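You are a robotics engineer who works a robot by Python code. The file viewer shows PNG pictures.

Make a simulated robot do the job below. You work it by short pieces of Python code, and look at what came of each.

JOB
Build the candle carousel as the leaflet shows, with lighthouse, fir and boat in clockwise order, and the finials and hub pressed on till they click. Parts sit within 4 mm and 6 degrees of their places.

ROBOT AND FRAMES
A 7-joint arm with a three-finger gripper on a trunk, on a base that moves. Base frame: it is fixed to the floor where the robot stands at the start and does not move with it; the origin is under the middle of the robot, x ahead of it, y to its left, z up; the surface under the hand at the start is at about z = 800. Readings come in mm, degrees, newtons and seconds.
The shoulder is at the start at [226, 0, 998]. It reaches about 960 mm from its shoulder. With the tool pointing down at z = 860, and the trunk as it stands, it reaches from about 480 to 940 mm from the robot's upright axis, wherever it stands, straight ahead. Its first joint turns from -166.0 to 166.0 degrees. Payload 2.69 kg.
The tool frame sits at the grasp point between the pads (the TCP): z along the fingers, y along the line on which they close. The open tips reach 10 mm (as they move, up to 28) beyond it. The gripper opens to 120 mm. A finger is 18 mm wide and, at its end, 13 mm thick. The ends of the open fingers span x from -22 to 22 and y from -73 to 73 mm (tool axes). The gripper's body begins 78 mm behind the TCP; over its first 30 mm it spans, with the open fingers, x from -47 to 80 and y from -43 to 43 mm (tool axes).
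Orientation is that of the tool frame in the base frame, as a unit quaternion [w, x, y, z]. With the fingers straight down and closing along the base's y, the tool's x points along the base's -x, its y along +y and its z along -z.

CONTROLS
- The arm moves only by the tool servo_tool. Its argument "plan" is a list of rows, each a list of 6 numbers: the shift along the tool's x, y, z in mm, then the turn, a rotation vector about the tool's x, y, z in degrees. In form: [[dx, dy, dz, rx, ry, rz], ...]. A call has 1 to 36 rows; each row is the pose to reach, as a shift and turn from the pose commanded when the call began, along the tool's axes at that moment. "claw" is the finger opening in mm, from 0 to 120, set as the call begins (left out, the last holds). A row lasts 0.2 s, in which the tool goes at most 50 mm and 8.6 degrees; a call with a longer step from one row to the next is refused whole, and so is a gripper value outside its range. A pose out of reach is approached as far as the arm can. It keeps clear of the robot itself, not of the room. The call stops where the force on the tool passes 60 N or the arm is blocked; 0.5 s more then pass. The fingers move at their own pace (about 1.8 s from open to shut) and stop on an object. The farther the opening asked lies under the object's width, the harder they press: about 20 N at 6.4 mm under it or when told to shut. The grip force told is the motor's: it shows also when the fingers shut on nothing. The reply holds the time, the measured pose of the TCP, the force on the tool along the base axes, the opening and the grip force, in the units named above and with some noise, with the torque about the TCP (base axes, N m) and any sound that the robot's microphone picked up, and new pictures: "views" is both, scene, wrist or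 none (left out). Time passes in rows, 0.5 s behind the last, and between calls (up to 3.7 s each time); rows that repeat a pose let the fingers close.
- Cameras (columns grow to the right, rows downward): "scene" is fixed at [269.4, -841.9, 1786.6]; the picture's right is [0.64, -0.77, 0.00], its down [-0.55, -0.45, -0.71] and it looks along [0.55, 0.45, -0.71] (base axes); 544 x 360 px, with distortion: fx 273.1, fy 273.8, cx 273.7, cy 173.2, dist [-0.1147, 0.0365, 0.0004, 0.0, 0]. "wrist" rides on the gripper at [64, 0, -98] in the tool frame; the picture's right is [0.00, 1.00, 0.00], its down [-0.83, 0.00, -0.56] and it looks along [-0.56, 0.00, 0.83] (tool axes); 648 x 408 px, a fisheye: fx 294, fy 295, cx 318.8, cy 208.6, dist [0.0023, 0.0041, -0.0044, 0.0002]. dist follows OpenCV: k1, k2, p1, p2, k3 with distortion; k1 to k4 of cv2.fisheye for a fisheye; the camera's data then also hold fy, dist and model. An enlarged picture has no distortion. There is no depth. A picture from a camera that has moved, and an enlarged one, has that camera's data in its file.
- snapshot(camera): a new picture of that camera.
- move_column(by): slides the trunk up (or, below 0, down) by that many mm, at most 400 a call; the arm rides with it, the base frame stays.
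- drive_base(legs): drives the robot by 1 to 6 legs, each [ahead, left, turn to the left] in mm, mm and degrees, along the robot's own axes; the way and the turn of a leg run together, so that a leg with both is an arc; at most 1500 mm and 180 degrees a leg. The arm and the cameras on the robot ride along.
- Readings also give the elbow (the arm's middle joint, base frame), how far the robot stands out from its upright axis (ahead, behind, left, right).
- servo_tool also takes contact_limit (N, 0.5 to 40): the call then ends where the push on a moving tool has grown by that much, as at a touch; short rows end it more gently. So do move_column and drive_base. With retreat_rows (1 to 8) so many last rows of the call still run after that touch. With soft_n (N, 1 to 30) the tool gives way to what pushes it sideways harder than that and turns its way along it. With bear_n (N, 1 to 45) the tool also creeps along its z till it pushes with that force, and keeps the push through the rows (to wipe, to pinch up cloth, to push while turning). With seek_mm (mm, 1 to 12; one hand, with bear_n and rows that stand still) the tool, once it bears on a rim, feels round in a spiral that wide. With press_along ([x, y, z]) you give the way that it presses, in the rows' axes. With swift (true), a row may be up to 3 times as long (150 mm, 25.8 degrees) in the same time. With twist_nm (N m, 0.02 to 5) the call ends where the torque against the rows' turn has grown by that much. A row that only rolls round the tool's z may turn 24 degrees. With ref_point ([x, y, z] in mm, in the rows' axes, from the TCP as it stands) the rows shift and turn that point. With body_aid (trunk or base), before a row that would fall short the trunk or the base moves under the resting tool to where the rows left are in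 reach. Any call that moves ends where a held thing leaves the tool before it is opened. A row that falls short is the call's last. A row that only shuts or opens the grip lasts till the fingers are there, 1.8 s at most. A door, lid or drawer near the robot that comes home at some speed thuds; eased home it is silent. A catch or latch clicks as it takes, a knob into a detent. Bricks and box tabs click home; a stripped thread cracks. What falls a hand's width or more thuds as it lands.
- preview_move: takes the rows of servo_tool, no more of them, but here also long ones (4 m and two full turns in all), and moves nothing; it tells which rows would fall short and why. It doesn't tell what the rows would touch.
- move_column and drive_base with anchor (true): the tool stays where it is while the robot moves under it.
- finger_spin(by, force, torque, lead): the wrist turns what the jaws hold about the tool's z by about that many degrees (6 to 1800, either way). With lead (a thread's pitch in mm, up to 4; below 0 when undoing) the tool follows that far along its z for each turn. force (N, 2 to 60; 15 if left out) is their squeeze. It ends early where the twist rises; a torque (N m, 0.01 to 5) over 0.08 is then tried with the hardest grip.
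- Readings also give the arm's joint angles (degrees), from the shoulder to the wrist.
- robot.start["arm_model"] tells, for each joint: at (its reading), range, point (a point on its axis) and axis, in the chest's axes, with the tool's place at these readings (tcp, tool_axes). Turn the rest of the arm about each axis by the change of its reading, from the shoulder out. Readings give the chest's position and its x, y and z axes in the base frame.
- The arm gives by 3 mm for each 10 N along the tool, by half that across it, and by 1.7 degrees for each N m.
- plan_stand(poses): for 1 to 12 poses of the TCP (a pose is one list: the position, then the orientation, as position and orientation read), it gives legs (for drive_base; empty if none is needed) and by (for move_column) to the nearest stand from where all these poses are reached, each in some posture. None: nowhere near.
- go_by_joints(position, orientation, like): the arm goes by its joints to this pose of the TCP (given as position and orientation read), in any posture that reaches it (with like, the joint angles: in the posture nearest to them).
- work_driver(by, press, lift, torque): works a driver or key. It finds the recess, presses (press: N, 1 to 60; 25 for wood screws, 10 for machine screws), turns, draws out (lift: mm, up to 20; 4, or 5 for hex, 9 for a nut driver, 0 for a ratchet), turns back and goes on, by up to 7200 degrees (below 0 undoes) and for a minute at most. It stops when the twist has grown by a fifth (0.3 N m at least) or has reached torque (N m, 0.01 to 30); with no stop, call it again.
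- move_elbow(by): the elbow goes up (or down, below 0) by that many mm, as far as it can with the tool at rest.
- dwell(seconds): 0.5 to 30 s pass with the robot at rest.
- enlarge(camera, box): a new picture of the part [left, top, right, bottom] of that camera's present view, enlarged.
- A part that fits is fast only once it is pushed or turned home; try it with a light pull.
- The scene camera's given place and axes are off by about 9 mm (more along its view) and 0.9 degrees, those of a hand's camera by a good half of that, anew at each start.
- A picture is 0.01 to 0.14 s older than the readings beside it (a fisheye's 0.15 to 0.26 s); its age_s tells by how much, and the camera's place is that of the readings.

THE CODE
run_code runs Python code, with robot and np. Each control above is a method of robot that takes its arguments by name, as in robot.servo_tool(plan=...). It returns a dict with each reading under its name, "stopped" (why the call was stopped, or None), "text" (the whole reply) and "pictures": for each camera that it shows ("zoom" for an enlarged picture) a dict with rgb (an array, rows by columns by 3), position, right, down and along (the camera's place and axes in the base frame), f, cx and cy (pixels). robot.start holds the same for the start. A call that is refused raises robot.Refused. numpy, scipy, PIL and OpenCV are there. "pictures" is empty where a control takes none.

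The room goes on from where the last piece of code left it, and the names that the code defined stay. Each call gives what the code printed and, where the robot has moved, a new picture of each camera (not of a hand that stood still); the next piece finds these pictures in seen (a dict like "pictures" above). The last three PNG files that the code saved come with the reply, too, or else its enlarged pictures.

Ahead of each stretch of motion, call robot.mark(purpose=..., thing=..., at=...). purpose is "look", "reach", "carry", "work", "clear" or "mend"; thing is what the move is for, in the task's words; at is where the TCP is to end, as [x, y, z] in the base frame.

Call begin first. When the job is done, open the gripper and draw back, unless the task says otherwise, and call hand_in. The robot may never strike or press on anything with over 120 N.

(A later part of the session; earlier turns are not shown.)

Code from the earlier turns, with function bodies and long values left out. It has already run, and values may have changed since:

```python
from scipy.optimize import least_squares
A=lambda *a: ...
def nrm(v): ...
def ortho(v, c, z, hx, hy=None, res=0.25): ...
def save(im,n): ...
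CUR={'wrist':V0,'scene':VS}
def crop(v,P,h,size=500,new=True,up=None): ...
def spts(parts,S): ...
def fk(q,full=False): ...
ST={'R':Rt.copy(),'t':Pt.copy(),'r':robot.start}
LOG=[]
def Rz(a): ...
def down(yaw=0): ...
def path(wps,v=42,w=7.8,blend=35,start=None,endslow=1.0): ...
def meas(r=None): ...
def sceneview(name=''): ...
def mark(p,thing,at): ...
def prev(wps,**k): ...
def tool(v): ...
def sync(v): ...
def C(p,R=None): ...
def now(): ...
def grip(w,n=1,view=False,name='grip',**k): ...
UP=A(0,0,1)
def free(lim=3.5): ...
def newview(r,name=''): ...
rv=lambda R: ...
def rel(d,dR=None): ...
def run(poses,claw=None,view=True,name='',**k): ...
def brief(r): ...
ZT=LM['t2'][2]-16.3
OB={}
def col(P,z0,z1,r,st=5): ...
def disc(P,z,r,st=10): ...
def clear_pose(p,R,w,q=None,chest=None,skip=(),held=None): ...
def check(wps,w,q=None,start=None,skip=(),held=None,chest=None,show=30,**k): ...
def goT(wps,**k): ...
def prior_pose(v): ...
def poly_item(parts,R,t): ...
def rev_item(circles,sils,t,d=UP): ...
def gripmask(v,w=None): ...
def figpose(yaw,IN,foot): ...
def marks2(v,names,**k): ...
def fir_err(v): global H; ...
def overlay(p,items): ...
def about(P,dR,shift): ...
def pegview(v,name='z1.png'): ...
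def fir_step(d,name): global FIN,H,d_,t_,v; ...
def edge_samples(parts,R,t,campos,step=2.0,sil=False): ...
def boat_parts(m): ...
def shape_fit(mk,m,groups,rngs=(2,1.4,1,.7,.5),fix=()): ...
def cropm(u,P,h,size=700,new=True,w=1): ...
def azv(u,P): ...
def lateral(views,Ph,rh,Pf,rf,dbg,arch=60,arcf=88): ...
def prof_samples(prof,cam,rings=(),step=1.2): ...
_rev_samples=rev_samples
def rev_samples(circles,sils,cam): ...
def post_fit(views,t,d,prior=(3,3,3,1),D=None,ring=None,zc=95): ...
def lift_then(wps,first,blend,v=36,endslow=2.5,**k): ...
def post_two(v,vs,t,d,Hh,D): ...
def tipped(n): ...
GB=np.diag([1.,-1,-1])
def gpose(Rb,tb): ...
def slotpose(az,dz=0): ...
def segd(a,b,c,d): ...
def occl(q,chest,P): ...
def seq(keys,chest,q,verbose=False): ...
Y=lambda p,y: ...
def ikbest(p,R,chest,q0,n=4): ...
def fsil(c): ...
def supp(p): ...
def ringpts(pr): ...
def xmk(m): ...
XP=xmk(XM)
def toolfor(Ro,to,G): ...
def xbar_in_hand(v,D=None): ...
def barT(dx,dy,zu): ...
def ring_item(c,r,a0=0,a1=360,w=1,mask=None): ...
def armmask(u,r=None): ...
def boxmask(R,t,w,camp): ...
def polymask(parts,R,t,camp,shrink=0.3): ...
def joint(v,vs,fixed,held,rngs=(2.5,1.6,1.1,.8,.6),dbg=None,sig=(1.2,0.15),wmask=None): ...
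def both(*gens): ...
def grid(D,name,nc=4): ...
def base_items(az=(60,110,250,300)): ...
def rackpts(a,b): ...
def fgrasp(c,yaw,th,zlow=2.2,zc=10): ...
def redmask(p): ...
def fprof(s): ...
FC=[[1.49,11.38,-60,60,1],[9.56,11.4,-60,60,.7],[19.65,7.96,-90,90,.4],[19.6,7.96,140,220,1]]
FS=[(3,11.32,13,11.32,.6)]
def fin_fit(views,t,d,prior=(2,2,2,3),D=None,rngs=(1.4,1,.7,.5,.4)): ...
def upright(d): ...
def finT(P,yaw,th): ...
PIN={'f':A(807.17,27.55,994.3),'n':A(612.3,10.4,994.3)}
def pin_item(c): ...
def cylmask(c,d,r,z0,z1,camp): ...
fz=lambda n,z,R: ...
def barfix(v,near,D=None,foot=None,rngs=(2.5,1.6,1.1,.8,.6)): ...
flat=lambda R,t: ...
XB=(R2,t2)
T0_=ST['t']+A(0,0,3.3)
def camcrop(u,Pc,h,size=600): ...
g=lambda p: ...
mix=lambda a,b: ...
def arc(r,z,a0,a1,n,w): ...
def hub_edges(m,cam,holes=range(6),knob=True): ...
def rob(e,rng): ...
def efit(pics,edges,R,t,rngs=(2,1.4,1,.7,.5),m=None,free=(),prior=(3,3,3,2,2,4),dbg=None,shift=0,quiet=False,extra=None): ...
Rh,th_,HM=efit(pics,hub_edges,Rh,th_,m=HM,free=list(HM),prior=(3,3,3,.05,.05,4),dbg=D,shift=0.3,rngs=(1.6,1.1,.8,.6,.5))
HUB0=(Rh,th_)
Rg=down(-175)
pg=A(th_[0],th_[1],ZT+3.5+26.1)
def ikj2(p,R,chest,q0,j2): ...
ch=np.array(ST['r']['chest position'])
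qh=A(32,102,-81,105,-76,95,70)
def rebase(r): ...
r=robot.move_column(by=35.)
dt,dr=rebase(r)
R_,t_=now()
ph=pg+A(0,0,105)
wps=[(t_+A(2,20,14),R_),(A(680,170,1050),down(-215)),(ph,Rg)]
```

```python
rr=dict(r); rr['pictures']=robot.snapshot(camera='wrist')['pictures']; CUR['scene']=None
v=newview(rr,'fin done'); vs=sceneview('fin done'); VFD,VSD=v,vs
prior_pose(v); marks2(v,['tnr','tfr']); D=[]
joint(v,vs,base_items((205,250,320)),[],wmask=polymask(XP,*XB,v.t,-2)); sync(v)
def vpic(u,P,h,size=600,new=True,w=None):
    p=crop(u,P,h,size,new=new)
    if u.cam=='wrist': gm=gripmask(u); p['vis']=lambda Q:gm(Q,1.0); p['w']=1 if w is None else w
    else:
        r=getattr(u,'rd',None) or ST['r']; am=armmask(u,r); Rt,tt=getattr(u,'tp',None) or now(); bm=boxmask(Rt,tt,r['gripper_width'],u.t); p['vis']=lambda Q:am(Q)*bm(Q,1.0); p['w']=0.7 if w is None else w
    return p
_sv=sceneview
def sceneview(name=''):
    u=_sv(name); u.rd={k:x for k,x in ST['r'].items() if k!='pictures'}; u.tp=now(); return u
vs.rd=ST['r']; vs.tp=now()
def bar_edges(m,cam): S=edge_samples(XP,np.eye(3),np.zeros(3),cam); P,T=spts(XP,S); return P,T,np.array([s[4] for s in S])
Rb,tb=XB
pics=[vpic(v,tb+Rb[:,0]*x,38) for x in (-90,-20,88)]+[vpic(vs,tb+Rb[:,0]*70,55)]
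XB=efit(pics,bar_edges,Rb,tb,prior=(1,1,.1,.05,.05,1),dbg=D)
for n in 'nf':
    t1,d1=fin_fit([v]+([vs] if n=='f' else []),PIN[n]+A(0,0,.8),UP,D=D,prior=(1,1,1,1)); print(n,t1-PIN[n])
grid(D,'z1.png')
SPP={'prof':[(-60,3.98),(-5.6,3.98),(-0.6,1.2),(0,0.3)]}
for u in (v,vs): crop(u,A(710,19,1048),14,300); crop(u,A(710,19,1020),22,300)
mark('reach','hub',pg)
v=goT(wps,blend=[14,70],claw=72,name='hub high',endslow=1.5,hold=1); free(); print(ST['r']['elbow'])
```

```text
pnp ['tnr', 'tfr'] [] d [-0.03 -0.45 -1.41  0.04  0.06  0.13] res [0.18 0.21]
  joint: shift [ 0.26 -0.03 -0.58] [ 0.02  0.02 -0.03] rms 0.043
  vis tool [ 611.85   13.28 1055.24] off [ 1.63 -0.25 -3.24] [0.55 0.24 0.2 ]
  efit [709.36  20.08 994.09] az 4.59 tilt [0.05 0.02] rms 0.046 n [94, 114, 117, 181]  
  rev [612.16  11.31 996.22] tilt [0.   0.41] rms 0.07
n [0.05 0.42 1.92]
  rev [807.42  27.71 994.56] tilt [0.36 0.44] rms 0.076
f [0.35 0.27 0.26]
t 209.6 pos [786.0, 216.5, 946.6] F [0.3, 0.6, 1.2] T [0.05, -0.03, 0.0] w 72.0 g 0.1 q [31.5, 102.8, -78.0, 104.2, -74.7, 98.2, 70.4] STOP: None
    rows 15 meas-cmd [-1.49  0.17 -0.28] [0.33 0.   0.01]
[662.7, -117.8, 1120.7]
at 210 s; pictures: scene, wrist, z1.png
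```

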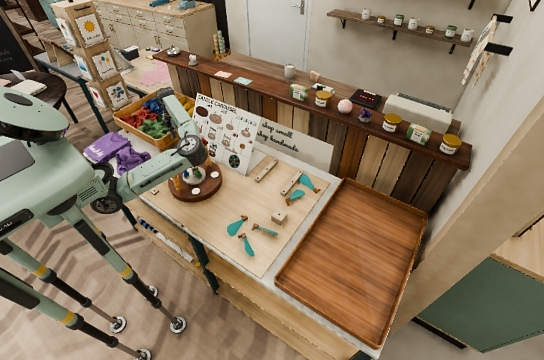

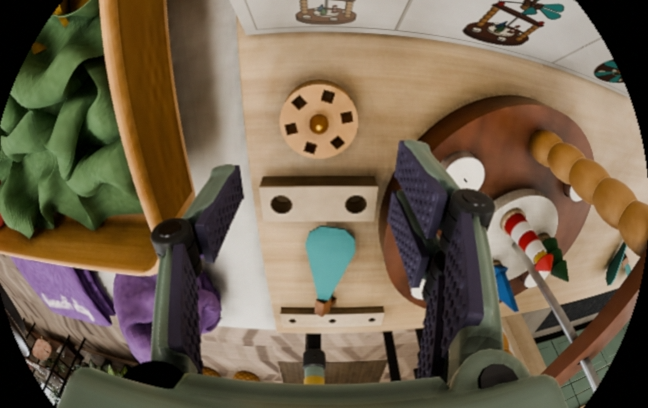

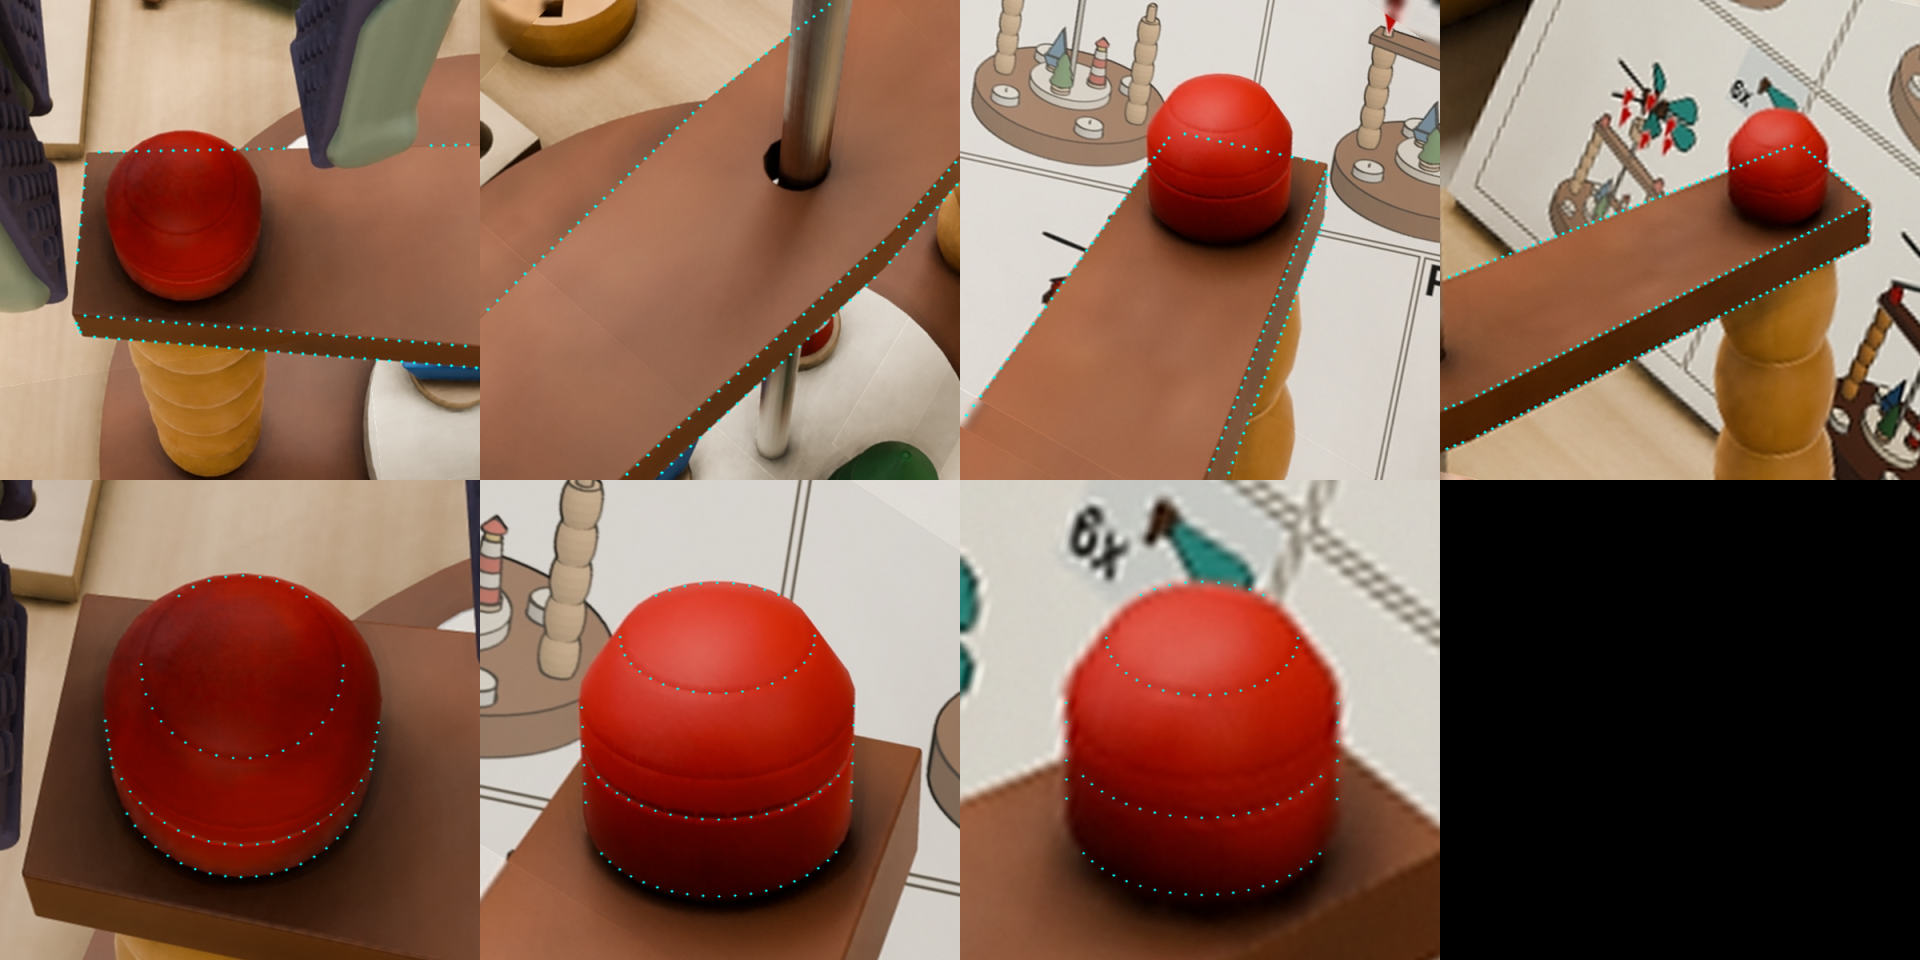

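```python
VHH=v
prior_pose(v); marks2(v,['tfl']); 
for z in (900,940,975,1015): crop(v,A(710,19,z),22,300)
crop(v,A(570,186,825),25,300); crop(v,A(640,186,815),50,300)
mark('reach','hub',now()[1])
r=robot.move_elbow(by=105.); print(rebase(r),r['elbow']); free()
rr=dict(r); rr['pictures']=robot.snapshot(camera='wrist')['pictures']; CUR['scene']=None
v=newview(rr,'hub high2'); vs=sceneview('hub high2')
def hub_item(R,t,**k):
    def gen(cam): P,T,W=hub_edges(HM,(cam-t)@R,**k); return P@R.T+t,T@R.T,W
    return gen
D=[]; prior_pose(v); marks2(v,['tfl']); joint(v,vs,[(hub_item(*HUB0),HUB0[1],40)]+base_items((40,5)),[],dbg=D,rngs=(3.5,2.5,1.6,1.1,.8,.6)); sync(v)
check([(pg,Rg)],72,v=20,show=70)
D+=[crop(vs,A(709.5,19,1000),130,480)['rgb']]; grid(D,'z1.png')
```

```text
marks [] []
t 210.7 pos [786.2, 216.7, 946.7] F [-0.3, 0.7, -0.5] T [0.01, -0.02, 0.01] w 72.0 g 0.1 q [33.0, 122.6, -93.1, 104.2, -59.0, 80.0, 62.8] STOP: None
(array([0.2, 0.2, 0.1]), array([-0.11, -0.  , -0.  ])) [620.5, -99.1, 1226.1]
  marks [] []
  joint: shift [ 0.21 -0.05 -1.46] [-0.1  -0.06 -0.18] rms 0.059
  vis tool [787.13 216.49 945.1 ] off [-0.36  0.16 -1.78] [ 0.21 -0.08  0.1 ]
 rows 8 err 0.1 q [  30.  115. -103.  108.  -69.   71.   66.] margin [131.   2.  44.  39.  95.  36. 106.] maxstep 2.0 elbow [ 649. -100. 1181.]
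    {'finger': (5, 'table', 7), 'knuckle': (23, 'crate', 3), 'link': (25, 'crate', 4), 'camera': (30, 'leaflet', 7), 'body': (38, 'crate', 6), 'forearm': (46, 'spindle', 7), 'box': (56, 'crate', 7), 'housing': (65, 'crate', 7)}
at 211 s; pictures: scene, wrist, z1.png
```

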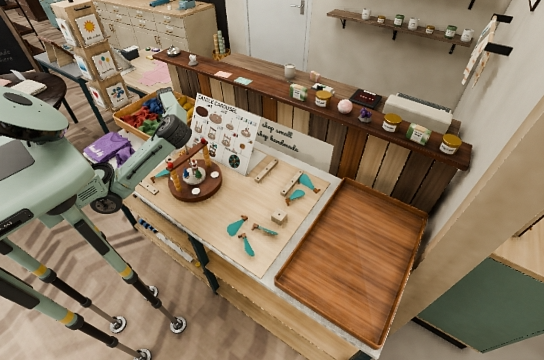

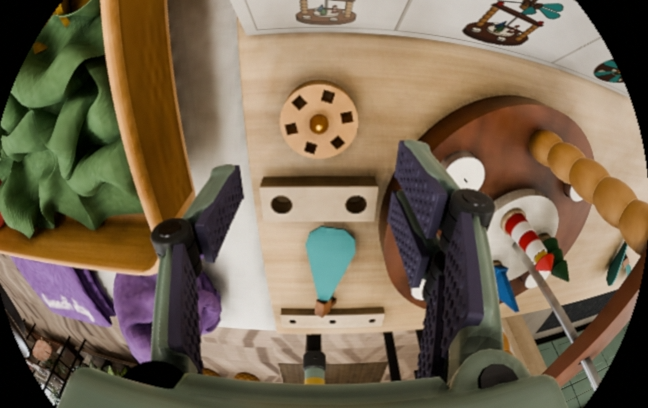

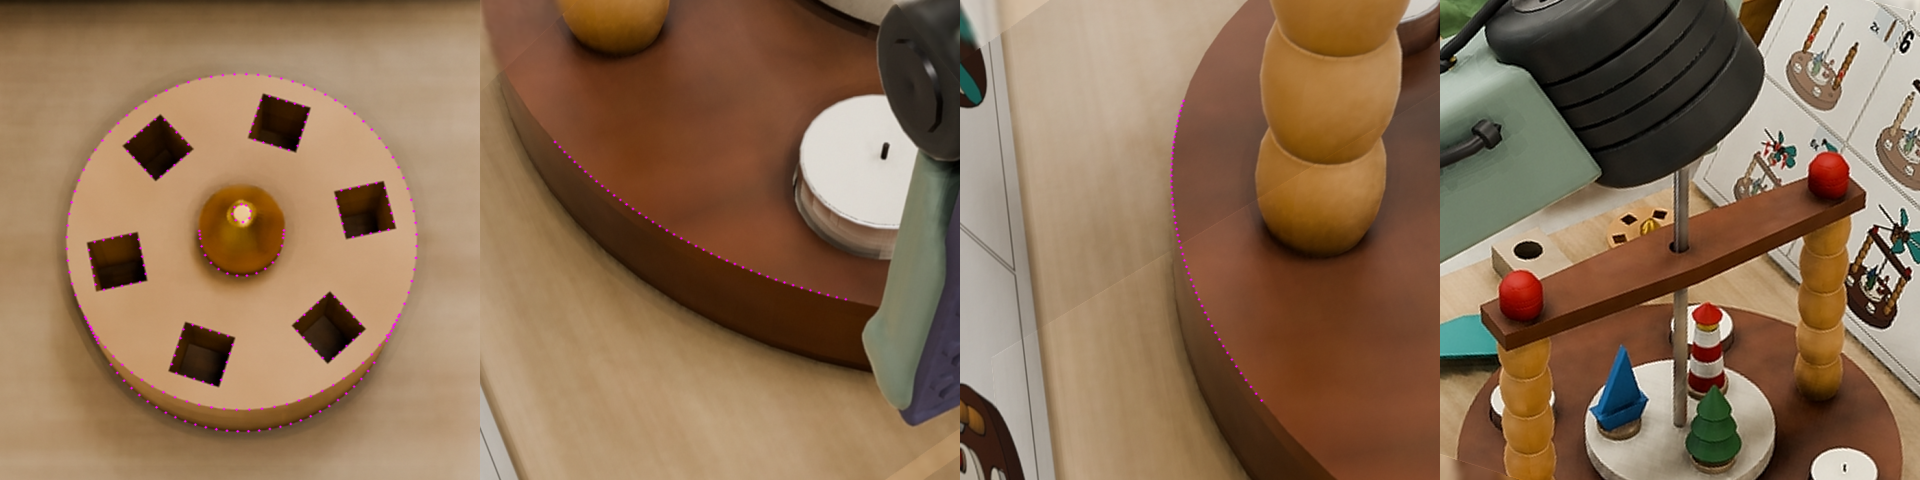

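```python
VHH2,VSH=v,vs; D=[]
def fin_edges(m,cam): P,T,W,I=_rev_samples(FC,FS,cam); return P,T,W
for n in 'nf':
    c=PIN[n]+A(0,0,.8); R1,t1=efit([vpic(VFD,c+A(0,0,11),20),vpic(vs,c+A(0,0,11),20)],fin_edges,np.eye(3),c,prior=(1,1,1,.3,.3,.1),dbg=D); print(n,t1-PIN[n])
def spin_edges(m,cam):
    P,T,W,I=prof_samples([(-190,3.98),(-5.6,3.98),(-0.5,1.1),(0,0.2)],cam,step=3.0); return P,T,W*((P[:,2]>-58)|(P[:,2]<-85))
def withbar(p,u):
    f=p['vis']; pm=polymask(XP,*XB,u.t,-1); p['vis']=lambda Q:f(Q)*pm(Q); return p
c=A(710.3,18.5,1057)
pics=[withbar(vpic(VFD,c-A(0,0,10),16),VFD),withbar(vpic(VFD,c-A(0,0,38),24),VFD),withbar(vpic(vs,c-A(0,0,35),28),vs),withbar(vpic(vs,c-A(0,0,140),55),vs),withbar(vpic(v,c-A(0,0,120),40),v),withbar(vpic(v,c-A(0,0,45),22),v)]
Rs,ts=efit(pics,spin_edges,np.eye(3),c,rngs=(2.5,1.8,1.2,.8,.6),prior=(3,3,2,1,1,.1),dbg=D,extra=lambda R,t:3*(t-R[:,2]*225-A(709.5,19.1,0))[:2])
SPT=ts.copy(); print('at bar',ts-Rs[:,2]*68-XB[1]); grid(D,'z1.png',5)
save(np.hstack([ortho(VFD,A(709.5,19.1,0),866,70,70,0.2),ortho(vs,A(709.5,19.1,0),866,70,70,0.2)]),'z2.png'); crop(vs,A(709.5,19,880),70,300)
```

```text
efit [612.09  11.75 994.86] az -0.0 tilt [0.02 0.06] rms 0.085 n [79, 79]  
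n [-0.02  0.85  0.56]
  efit [807.5   27.81 994.59] az -0.0 tilt [0.04 0.05] rms 0.071 n [79, 79]  
f [0.42 0.36 0.29]
  efit [ 710.47   19.41 1056.54] az -0.0 tilt [0.25 0.08] rms 0.027 n [24, 34, 3, 63, 0, 0]  
at bar [ 0.81 -0.76 -5.55]
at 211 s; pictures: z2.png
```

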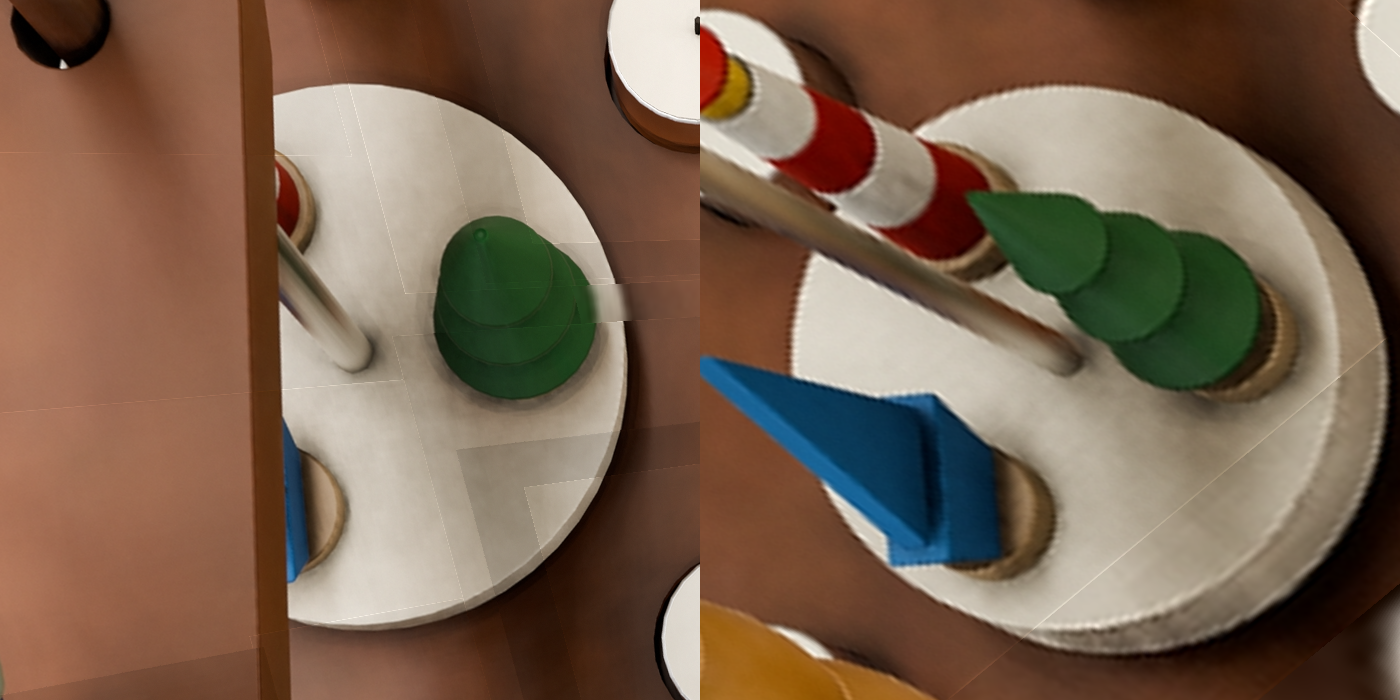

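```python
def tri2(cs,Ps):
    M=0;b=0
    for c,P in zip(cs,Ps): d=nrm(P-c); K=np.eye(3)-np.outer(d,d); M=M+K; b=b+K@c
    return np.linalg.solve(M,b)
ft=tri2([VFD.t,vs.t],[A(732.5,-7.1,866),A(740.9,35.3,866)]); FIRAZ=np.degrees(np.arctan2(ft[1]-19.2,ft[0]-709.8)); print(ft,FIRAZ)
th_=HUB0[1]; pg=A(th_[0],th_[1]-0.5,ZT+4.3+26.1); R_,t_=now()
mark('reach','hub',pg)
v=goT([(pg+A(0,0,75),Rg),(pg+A(0,0,34),Rg)],v=30,blend=15,claw=70,name='hub hover',endslow=1.5); free(); print(ST['r']['elbow'])
prior_pose(v); joint(v,vs,[(hub_item(*HUB0),HUB0[1],40)],[],rngs=(3.5,2.5,1.6,1.1,.8,.6)); sync(v); check([(pg,Rg)],70,v=20,show=60)
```

```text
[713.47 -15.07 918.8 ] -83.88627870253578
t 212.2 pos [789.0, 216.6, 874.5] F [0.4, -0.2, 0.2] T [0.02, -0.01, 0.01] w 70.6 g 0.0 q [32.3, 108.0, -92.4, 107.1, -73.2, 82.4, 68.6] STOP: None
    rows 5 meas-cmd [-0.48  1.19 -0.73] [ 0.43  0.04 -0.09]
[654.8, -119.0, 1148.0]
  joint: shift [ 0.5   0.05 -0.51] [ 0.01 -0.01  0.03] rms 0.038
  vis tool [789.78 216.71 873.72] off [ 0.3   1.29 -1.51] [0.42 0.06 0.13]
 rows 4 err 0.1 q [ 32. 106. -96. 108. -77.  80.  69.] margin [132.  16.  51.  39.  87.  33. 103.] maxstep 1.0 elbow [ 660. -118. 1130.]
    {'finger': (5, 'table', 3), 'forearm': (18, 'spindle', 3), 'knuckle': (25, 'base', 3), 'link': (26, 'crate', 0), 'camera': (31, 'leaflet', 3), 'body': (38, 'crate', 2), 'box': (56, 'crate', 3)}
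at 212 s; pictures: scene, wrist, 1091_zoom.png
```

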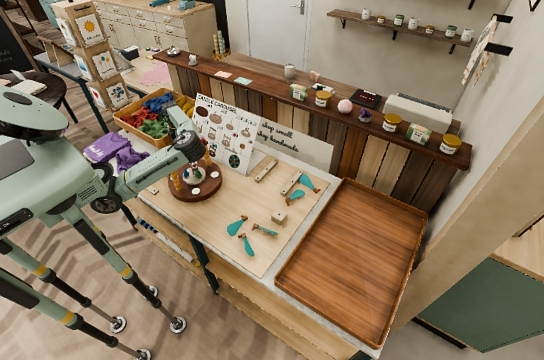

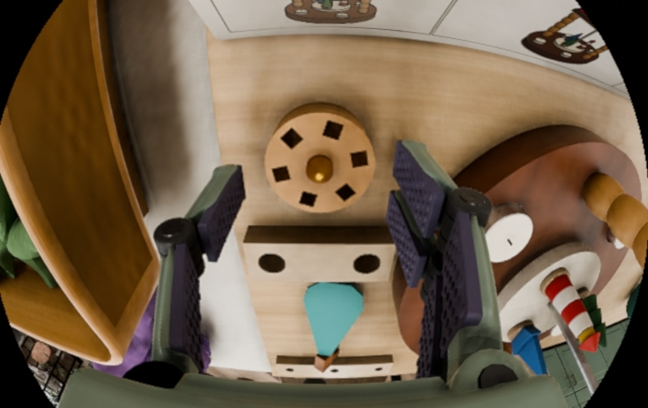

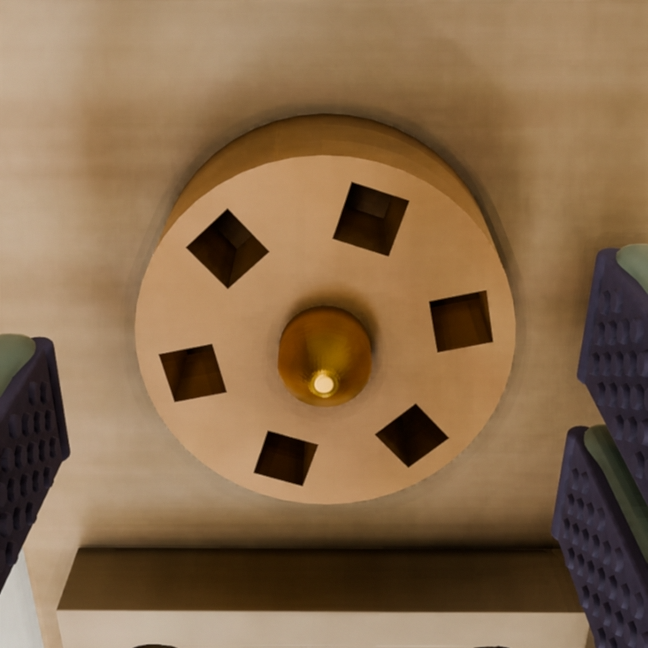

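```python
pg=A(th_[0],th_[1]-0.4,ZT+8.5+26.1)
mark('reach','hub',pg)
v=goT([(pg,Rg)],v=9,contact_limit=5,name='hub at'); free(); print(ST['r']['elbow'])
o=clear_pose(pg,Rg,70,np.array(ST['r']['joint angles']),np.array(ST['r']['chest position'])); print(o['forearm'])
prior_pose(v); joint(v,vs,[(hub_item(*HUB0),HUB0[1],40)],[],rngs=(2.5,1.6,1.1,.8,.6)); sync(v)
e=(HUB0[1]-tool(v)[1])@tool(v)[0]; print(e); assert np.abs(e[:2]).max()<2.5
v=grip(48,view=True,name='hub grip'); prior_pose(v); marks2(v,['tfl']); joint(v,vs,base_items((40,5)),[]); sync(v); D=[]
Rh,th=efit([vpic(v,HUB0[1],40,800)],hub_edges,*HUB0,m=HM,prior=(3,3,1,1,1,3),dbg=D); Rt,tt=tool(v); HG=(Rt.T@Rh,(th-tt)@Rt); print(HG[1],rv(HG[0]@GB))
o=clear_pose(pg,Rg,58,np.array(ST['r']['joint angles']),np.array(ST['r']['chest position'])); print(o['forearm']); grid(D,'z1.png')
```

```text
t 213.9 pos [788.5, 216.3, 844.2] F [-0.2, -1.0, 0.1] T [-0.01, -0.02, 0.0] w 70.2 g 0.1 q [32.0, 106.1, -95.3, 108.0, -75.9, 80.1, 69.3] STOP: None
    rows 6 meas-cmd [-0.32  1.92 -0.95] [ 0.64  0.18 -0.05]
[658.9, -117.7, 1135.7]
(21.014661561099786, 'spindle')
  joint: shift [ 0.38 -1.09  1.13] [0.   0.01 0.01] rms 0.049
  vis tool [789.93 214.77 846.03] off [1.12 0.38 0.88] [0.64 0.14 0.17]
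[-0.69 -1.33 13.07]
t 214.7 pos [788.5, 216.5, 844.3] F [0.23, -0.2, 0.27] T [-0.01, 0.05, 0.01] w 57.0 g 16.3 q [31.8, 106.4, -95.4, 108.1, -76.2, 80.2, 69.6] STOP: None
    rows 1 meas-cmd [-0.32  2.12 -0.85] [ 0.32 -0.18 -0.05]
  marks [] []
  joint: shift [ 0.53 -0.42  0.13] [0.03 0.02 0.04] rms 0.055
  vis tool [789.51 215.43 845.06] off [ 0.7   1.05 -0.09] [ 0.3  -0.16  0.24]
  efit [788.65 215.21 833.53] az -12.69 tilt [-0.07 -0.15] rms 0.04 n [259]  
[-0.91  0.12 11.53] [ 0.25 -0.16 17.8 ]
(22.151436940711363, 'spindle')
at 215 s; pictures: scene, wrist, z1.png
```

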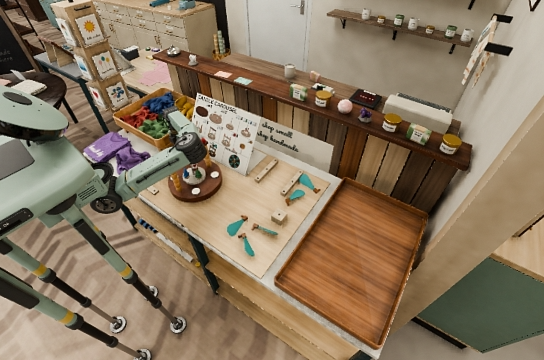

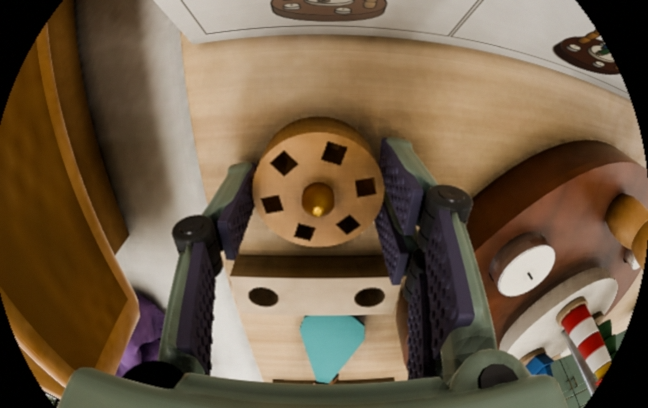

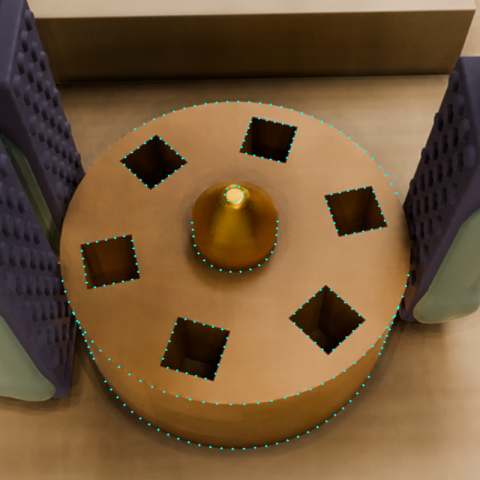

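```python
OB.pop('hub'); HG=(HG[0],HG[1]+A(-0.15,0,0.3))
a=np.radians(np.arange(0,360,20)); HELD=np.r_[np.c_[np.c_[23*np.cos(a),23*np.sin(a),0*a-18]@HG[0].T+HG[1],0*a+6.5]]
HAZ=65.5
def hubT(zb,c=None): c=SPT if c is None else c; return toolfor(Rz(HAZ),A(c[0],c[1],zb+23.9),HG)
Pt,Rt2=hubT(1056.5+4); R_,t_=now()
wps=[(t_+A(0,0,70),R_),(A(765,160,1090),down(-135)),(Pt+A(14,36,16),Rt2),(Pt,Rt2)]
check(wps,57,held=HELD,skip=('table',),blend=[25,70,18],show=45,v=38,endslow=2.5)
prev([C(*w) for w in wps],blend=[25,70,18],v=38)
print(np.array([p for p,_ in path(wps,start=now(),blend=[25,70,18],v=38,endslow=2.5)]).round(1)[-9:],Pt)
```

```text
rows 17 err 0.2 q [ 61. 107. -54. 110. -59. 115. -21.] margin [103.   9.  53.  37.  89.   0. 103.] maxstep 8.0 elbow [ 535. -247. 1162.]
    {'held': (11, 'spindle', 14), 'finger': (29, 'spindle', 16), 'forearm': (30, 'spindle', 0), 'knuckle': (31, 'crate', 1), 'link': (33, 'crate', 0), 'camera': (36, 'leaflet', 0), 'body': (39, 'crate', 0)}
15 every row is in reach
[[ 756.   136.8 1089.3]
 [ 748.9  118.9 1098.1]
 [ 741.1   99.  1103.1]
 [ 733.4   79.4 1107.3]
 [ 727.1   63.2 1109.9]
 [ 720.6   46.7 1107.5]
 [ 715.    32.4 1101.5]
 [ 711.7   23.7 1097.6]
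 [ 710.4   20.5 1096.2]] [ 710.42   20.47 1096.23]
at 215 s; pictures: scene, wrist
```

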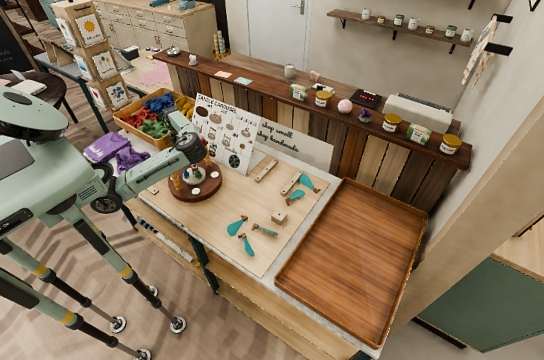

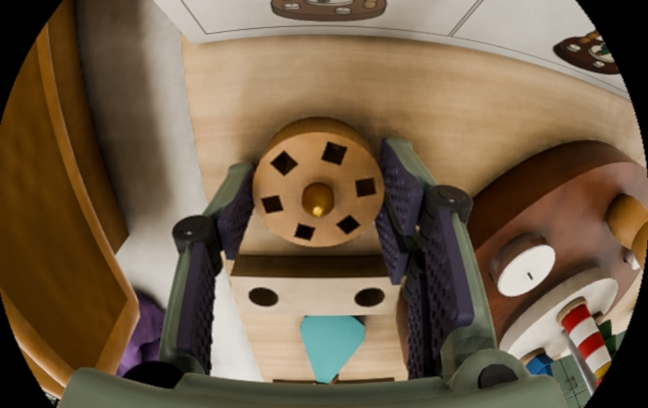

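```python
Pt,Rt2=hubT(1056.5+7.5)
wps=[(t_+A(0,0,70),R_),(A(765,160,1090),down(-135)),(Pt+A(14,36,15),Rt2),(Pt,Rt2)]
mark('carry','hub',Pt)
ps=[rel([0,0,4])]+path([C(*w) for w in wps],blend=[25,70,18],v=38,endslow=2.5); ps+=[ps[-1]]*2
v=run(ps,name='hub over'); free(); vs=sceneview('hub over')
FINP={'n':A(612.09,11.75,994.86),'f':A(807.5,27.81,994.59)}
def fin_item(c):
    def gen(cam): P,T,W=fin_edges(None,cam-c); return P+c,T,W
    return gen
def frame_items(): 
    Rb,tb=XB; return [(both(poly_item(XP,Rb,tb),fin_item(FINP[n])),tb+Rb[:,0]*x,36) for n,x in (('n',-88),('f',88))]
def finmask(camp):
    ms=[cylmask(FINP[n],UP,10.6,0.5,17,camp) for n in 'nf']; return lambda P:ms[0](P)*ms[1](P)
D=[]; prior_pose(v); marks2(v,['tnl','tfl']); Rt,tt=tool(v); Rh,th=Rt@HG[0],tt+Rt@HG[1]
hm=cylmask(th,UP,30,-25,1,v.t); pm=polymask(XP,*XB,v.t,0.4); fm=finmask(v.t)
joint(v,vs,frame_items()+base_items((60,120)),[(hub_item(Rh,th),th-A(0,0,8),42)],dbg=D,wmask=lambda P:hm(P)*pm(P)*fm(P),rngs=(3.5,2.5,1.6,1.1,.8,.6)); sync(v)
Rt,tt=tool(v); Rh,th=Rt@HG[0],tt+Rt@HG[1]; print('hub',th,'bottom over tip',th-Rh[:,2]*23.9-SPT)
R2,t2=efit([vpic(v,th,40,800)],hub_edges,Rh,th,m=HM,prior=(2,2,.3,1,1,3),dbg=D); D.append(crop(vs,A(710,19,1040),70,480)['rgb']); grid(D,'z1.png')
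```

```text
t 218.7 pos [711.0, 19.9, 1098.5] F [-0.15, 0.18, -0.21] T [-0.04, 0.0, 0.0] w 57.0 g 16.2 q [64.9, 112.6, -57.0, 109.8, -55.4, 109.9, -24.8] STOP: None
    rows 20 meas-cmd [ 1.28  0.48 -1.32] [ 0.47  0.19 -0.19]
  pnp ['tnl', 'tfl'] [] d [ 0.12  0.69 -1.14  0.12 -0.03  0.09] res [0.22 0.19]
  joint: shift [ 0.89  0.76 -0.97] [-0.24  0.18 -0.1 ] rms 0.066
  vis tool [ 712.73   20.96 1096.6 ] off [ 3.01  1.54 -3.22] [ 0.25  0.32 -0.01]
hub [ 712.68   19.9  1084.77] bottom over tip [2.01 0.46 4.34]
  efit [ 712.72   20.04 1085.04] az 65.23 tilt [ 0.47 -0.09] rms 0.049 n [259]
at 219 s; pictures: scene, wrist, z1.png
```

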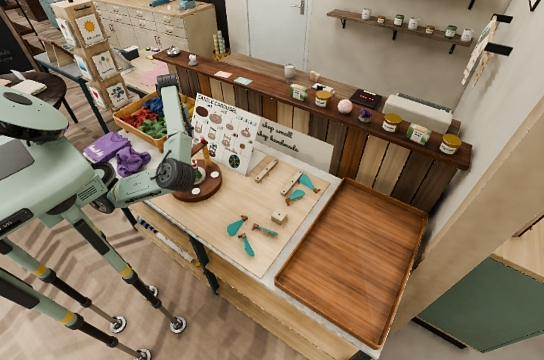

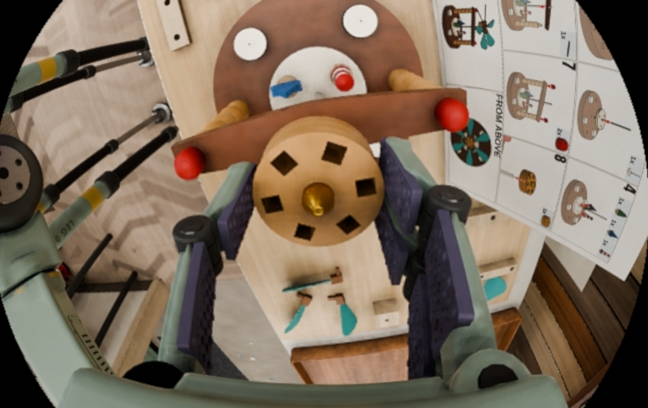

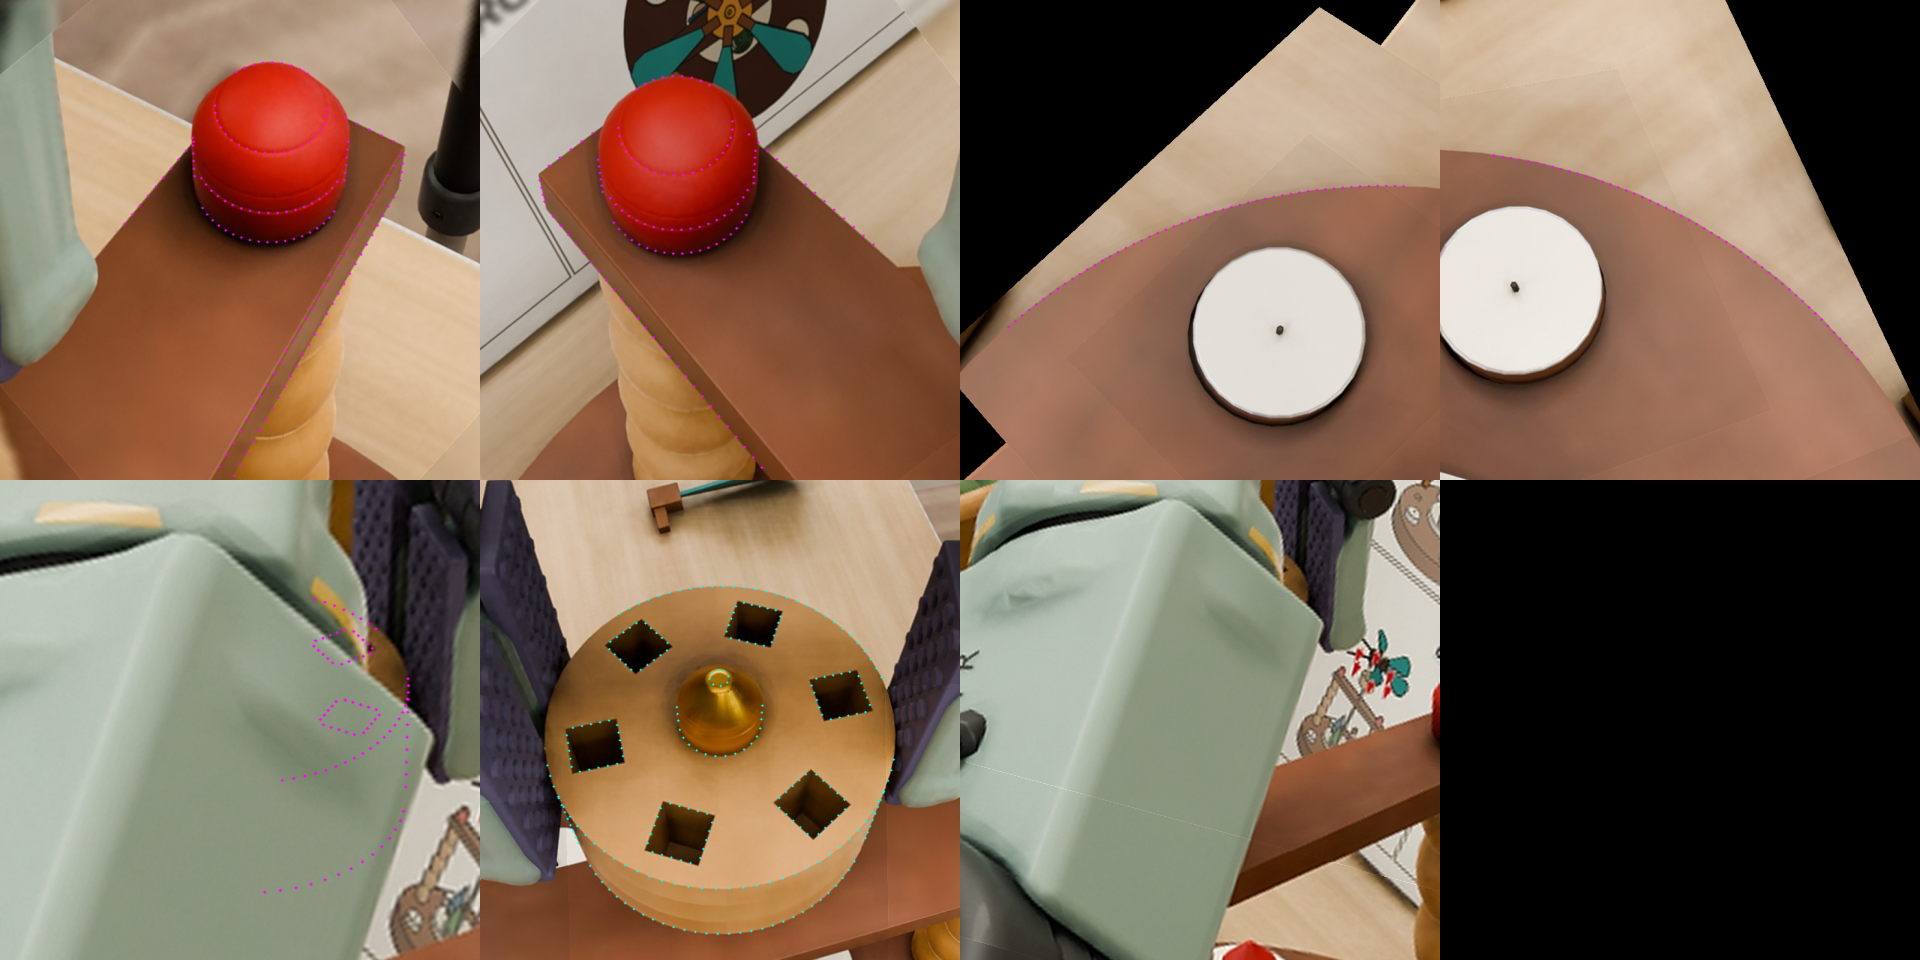

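```python
def armmask(u,r=None):
    r=r or ST['r']; _,_,Pj,Ax=fk(np.array(r['joint angles']),True); Pj=Pj+np.array(r['chest position'])
    caps=[(Pj[3],Pj[4],58),(Pj[4],Pj[5],50),(Pj[3]-Ax[3]*25,Pj[3]+Ax[3]*25,62),(Pj[1],Pj[3],58)]
    def m(P):
        d=u.t-P; d=d/np.linalg.norm(d,axis=1)[:,None]; ok=np.ones(len(P),bool)
        for a,b,rr in caps:
            for s in np.linspace(0,1,14):
                q=a+s*(b-a)-P; ok&=np.linalg.norm(q-(q*d).sum(1)[:,None]*d,axis=1)>rr
        return ok
    return m
def hubfix(v,D=None,rngs=(2.5,1.6,1.1,.8,.6),fresh=True):
    if fresh: prior_pose(v); marks2(v,['tnl','tfl'])
    Rt,tt=tool(v); th=tt+Rt@HG[1]; hm=cylmask(th,UP,30,-25,1,v.t); pm=polymask(XP,*XB,v.t,0.4); fm=finmask(v.t)
    joint(v,vs,frame_items()+base_items((60,120)),[],dbg=D,wmask=lambda P:hm(P)*pm(P)*fm(P),rngs=rngs); Rt,tt=tool(v)
    R2,t2=efit([vpic(v,tt+Rt@HG[1],40,800)],hub_edges,Rt@HG[0],tt+Rt@HG[1],m=HM,prior=(2,2,1,1,1,3),dbg=D); print('  slip',(t2-tt)@Rt-HG[1]); return R2,t2
R2,t2=hubfix(v,fresh=False); sync(v); Rt,tt=tool(v); HG=(Rt.T@R2,HG[1]); VHO=v
mark('carry','hub',hubT(1035)[0])
zs=[1060,1058,1056,1054,1052,1049.5,1047,1044.5,1042,1040,1038,1036,1034,1032,1030,1028,1028]
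v=run([C(*hubT(z)) for z in zs],contact_limit=6,name='hub down')
D=[]; R2,t2=hubfix(v,D); grid(D,'z1.png',5); print('commanded top',now()[1]+now()[0]@HG[1])
```

```text
joint: shift [0.15 0.07 0.05] [-0.02  0.04 -0.02] rms 0.063
  efit [ 712.86   20.14 1085.17] az 65.22 tilt [ 0.49 -0.11] rms 0.044 n [259]  
  slip [ 0.18  0.02 -0.35]
  vis tool [ 712.88   21.04 1096.65] off [ 3.16  1.62 -3.17] [ 0.23  0.37 -0.03]
t 221.8 pos [707.7, 19.2, 1076.8] F [0.1, 0.2, -1.6] T [0.0, -0.05, -0.04] w 56.6 g 16.2 q [65.8, 110.8, -58.1, 113.3, -57.1, 108.3, -24.4] STOP: stopped in row 13: the force on the tool changed by as much as was asked; the commanded pose now lies on the row's line, as far along as the tool got
    {'heard': 'snap'}
    rows 17 meas-cmd [0.44 0.31 9.91] [0.23 0.21 0.02]
  pnp ['tnl', 'tfl'] [] d [-0.19  0.07 -1.33  0.   -0.05  0.03] res [0.19 0.2 ]
  joint: shift [ 0.84  0.95 -0.72] [-0.31  0.18 -0.08] rms 0.07
  efit [ 710.36   19.32 1064.32] az 65.88 tilt [ 0.21 -0.15] rms 0.05 n [256]  
  slip [ 0.5   0.14 -1.  ]
commanded top [ 710.47   19.41 1063.12]
at 222 s; pictures: scene, wrist
```

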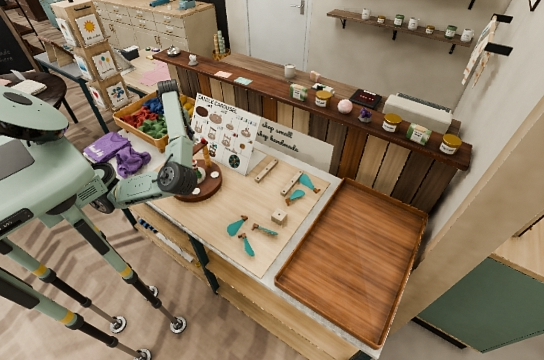

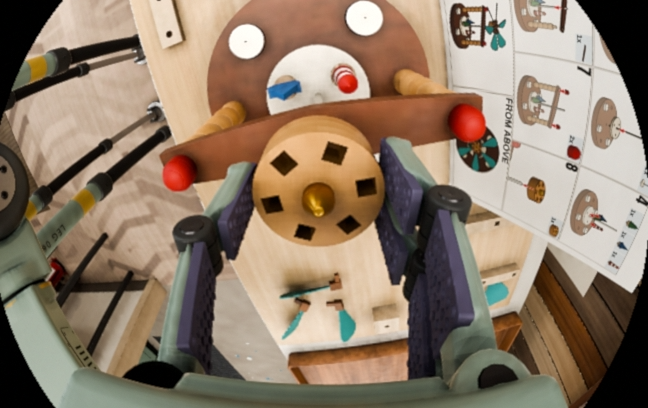

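```python
VHD=v; T0_=ST['t'].copy(); crop(v,A(725,50,863),45,300)
mark('work','hub',now()[1]-A(0,0,1))
v=run([rel([0,0,-z]) for z in (1.2,2.4,3.6,4.6,4.6,4.6)],contact_limit=16,name='hub press')
D=[]; R2,t2=hubfix(v,D); VHP=v; crop(v,A(725,50,863),45,300); print(ST['t']-T0_)
```

```text
t 223.1 pos [708.3, 18.5, 1076.7] F [0.13, 0.29, 9.14] T [-0.01, 0.01, -0.02] w 56.6 g 15.9 q [65.8, 110.7, -58.2, 113.4, -57.3, 108.1, -24.4] STOP: None
    rows 6 meas-cmd [ 1.04 -0.39  3.19] [0.23 0.21 0.02]
  pnp ['tnl', 'tfl'] [] d [-0.23  0.08 -1.2   0.   -0.07  0.05] res [0.19 0.2 ]
  joint: shift [ 0.86  0.9  -0.76] [-0.3   0.18 -0.08] rms 0.07
  efit [ 710.38   19.4  1064.31] az 65.84 tilt [ 0.21 -0.13] rms 0.052 n [256]  
  slip [ 0.69  0.15 -1.48]
[ 0.   0.  -4.6]
at 223 s; pictures: scene, wrist, z1.png
```

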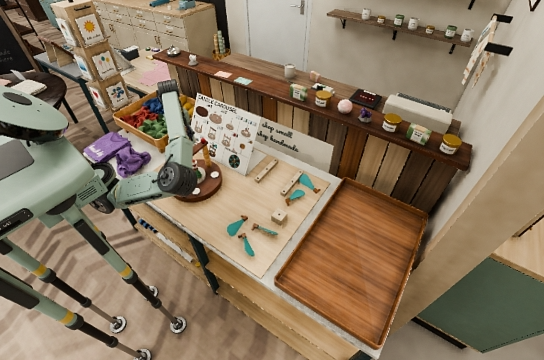

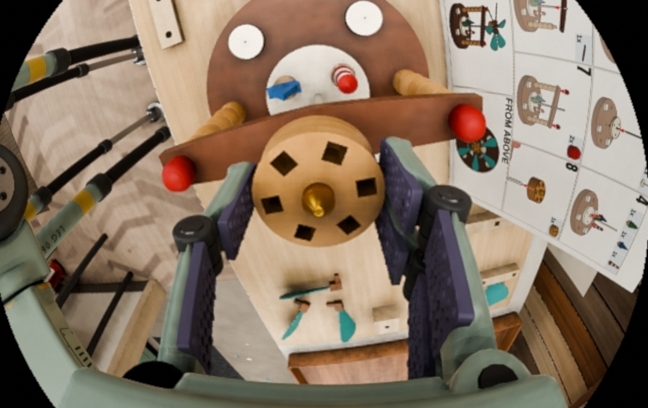

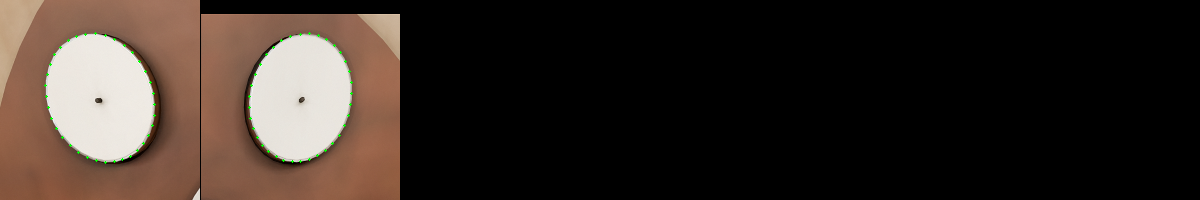

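```python
mark('work','hub',now()[1]+A(0,0,6.5))
v=run([(T0_+A(0,0,z),ST['R']) for z in (-2.4,0,2,2,2,2)],name='hub pull')
D=[]; R2,t2=hubfix(v,D); crop(v,A(725,50,863),45,300)
vs=sceneview('hub pull')
def plate_edges(m,cam):
    az=np.degrees(np.arctan2(cam[1],cam[0])); L=[arc(55,0,az-100,az+100,60,1)]
    if np.hypot(*cam[:2])>300: L.append(arc(55,-9.7,az-70,az+70,40,.5))
    return tuple(np.concatenate([l[k] for l in L]) for k in range(3))
D=[]
for u in (VSH,vs):
    p=crop(u,A(709.5,19.1,860),70,700); p['vis']=(lambda Q:Q[:,0]>715); efit([p],plate_edges,np.eye(3),A(709.6,19.1,862.6),rngs=(4,3,2,1.2,.8),prior=(.1,.1,5,.1,.1,.1),dbg=D)
grid(D,'z1.png')
```

```text
t 224.4 pos [708.6, 18.6, 1078.8] F [0.26, -0.04, -1.91] T [0.01, -0.06, 0.02] w 56.6 g 15.7 q [65.8, 110.8, -57.9, 113.1, -57.0, 108.4, -24.5] STOP: None
    rows 6 meas-cmd [ 1.34 -0.29 -1.31] [0.23 0.21 0.02]
  pnp ['tnl', 'tfl'] [] d [ 0.85  0.2  -1.05  0.04  0.09  0.13] res [0.19 0.13]
  joint: shift [ 0.95  0.83 -0.54] [-0.28  0.19 -0.08] rms 0.07
  efit [ 710.29   18.88 1066.74] az 65.88 tilt [ 0.22 -0.2 ] rms 0.054 n [256]  
  slip [ 0.67  0.17 -1.54]
  efit [709.57  19.11 862.78] az 0.0 tilt [0.   0.01] rms 0.074 n [31]  
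  efit [709.57  19.12 864.29] az 0.0 tilt [-0.    0.01] rms 0.077 n [31]
at 224 s; pictures: scene, wrist, z1.png
```

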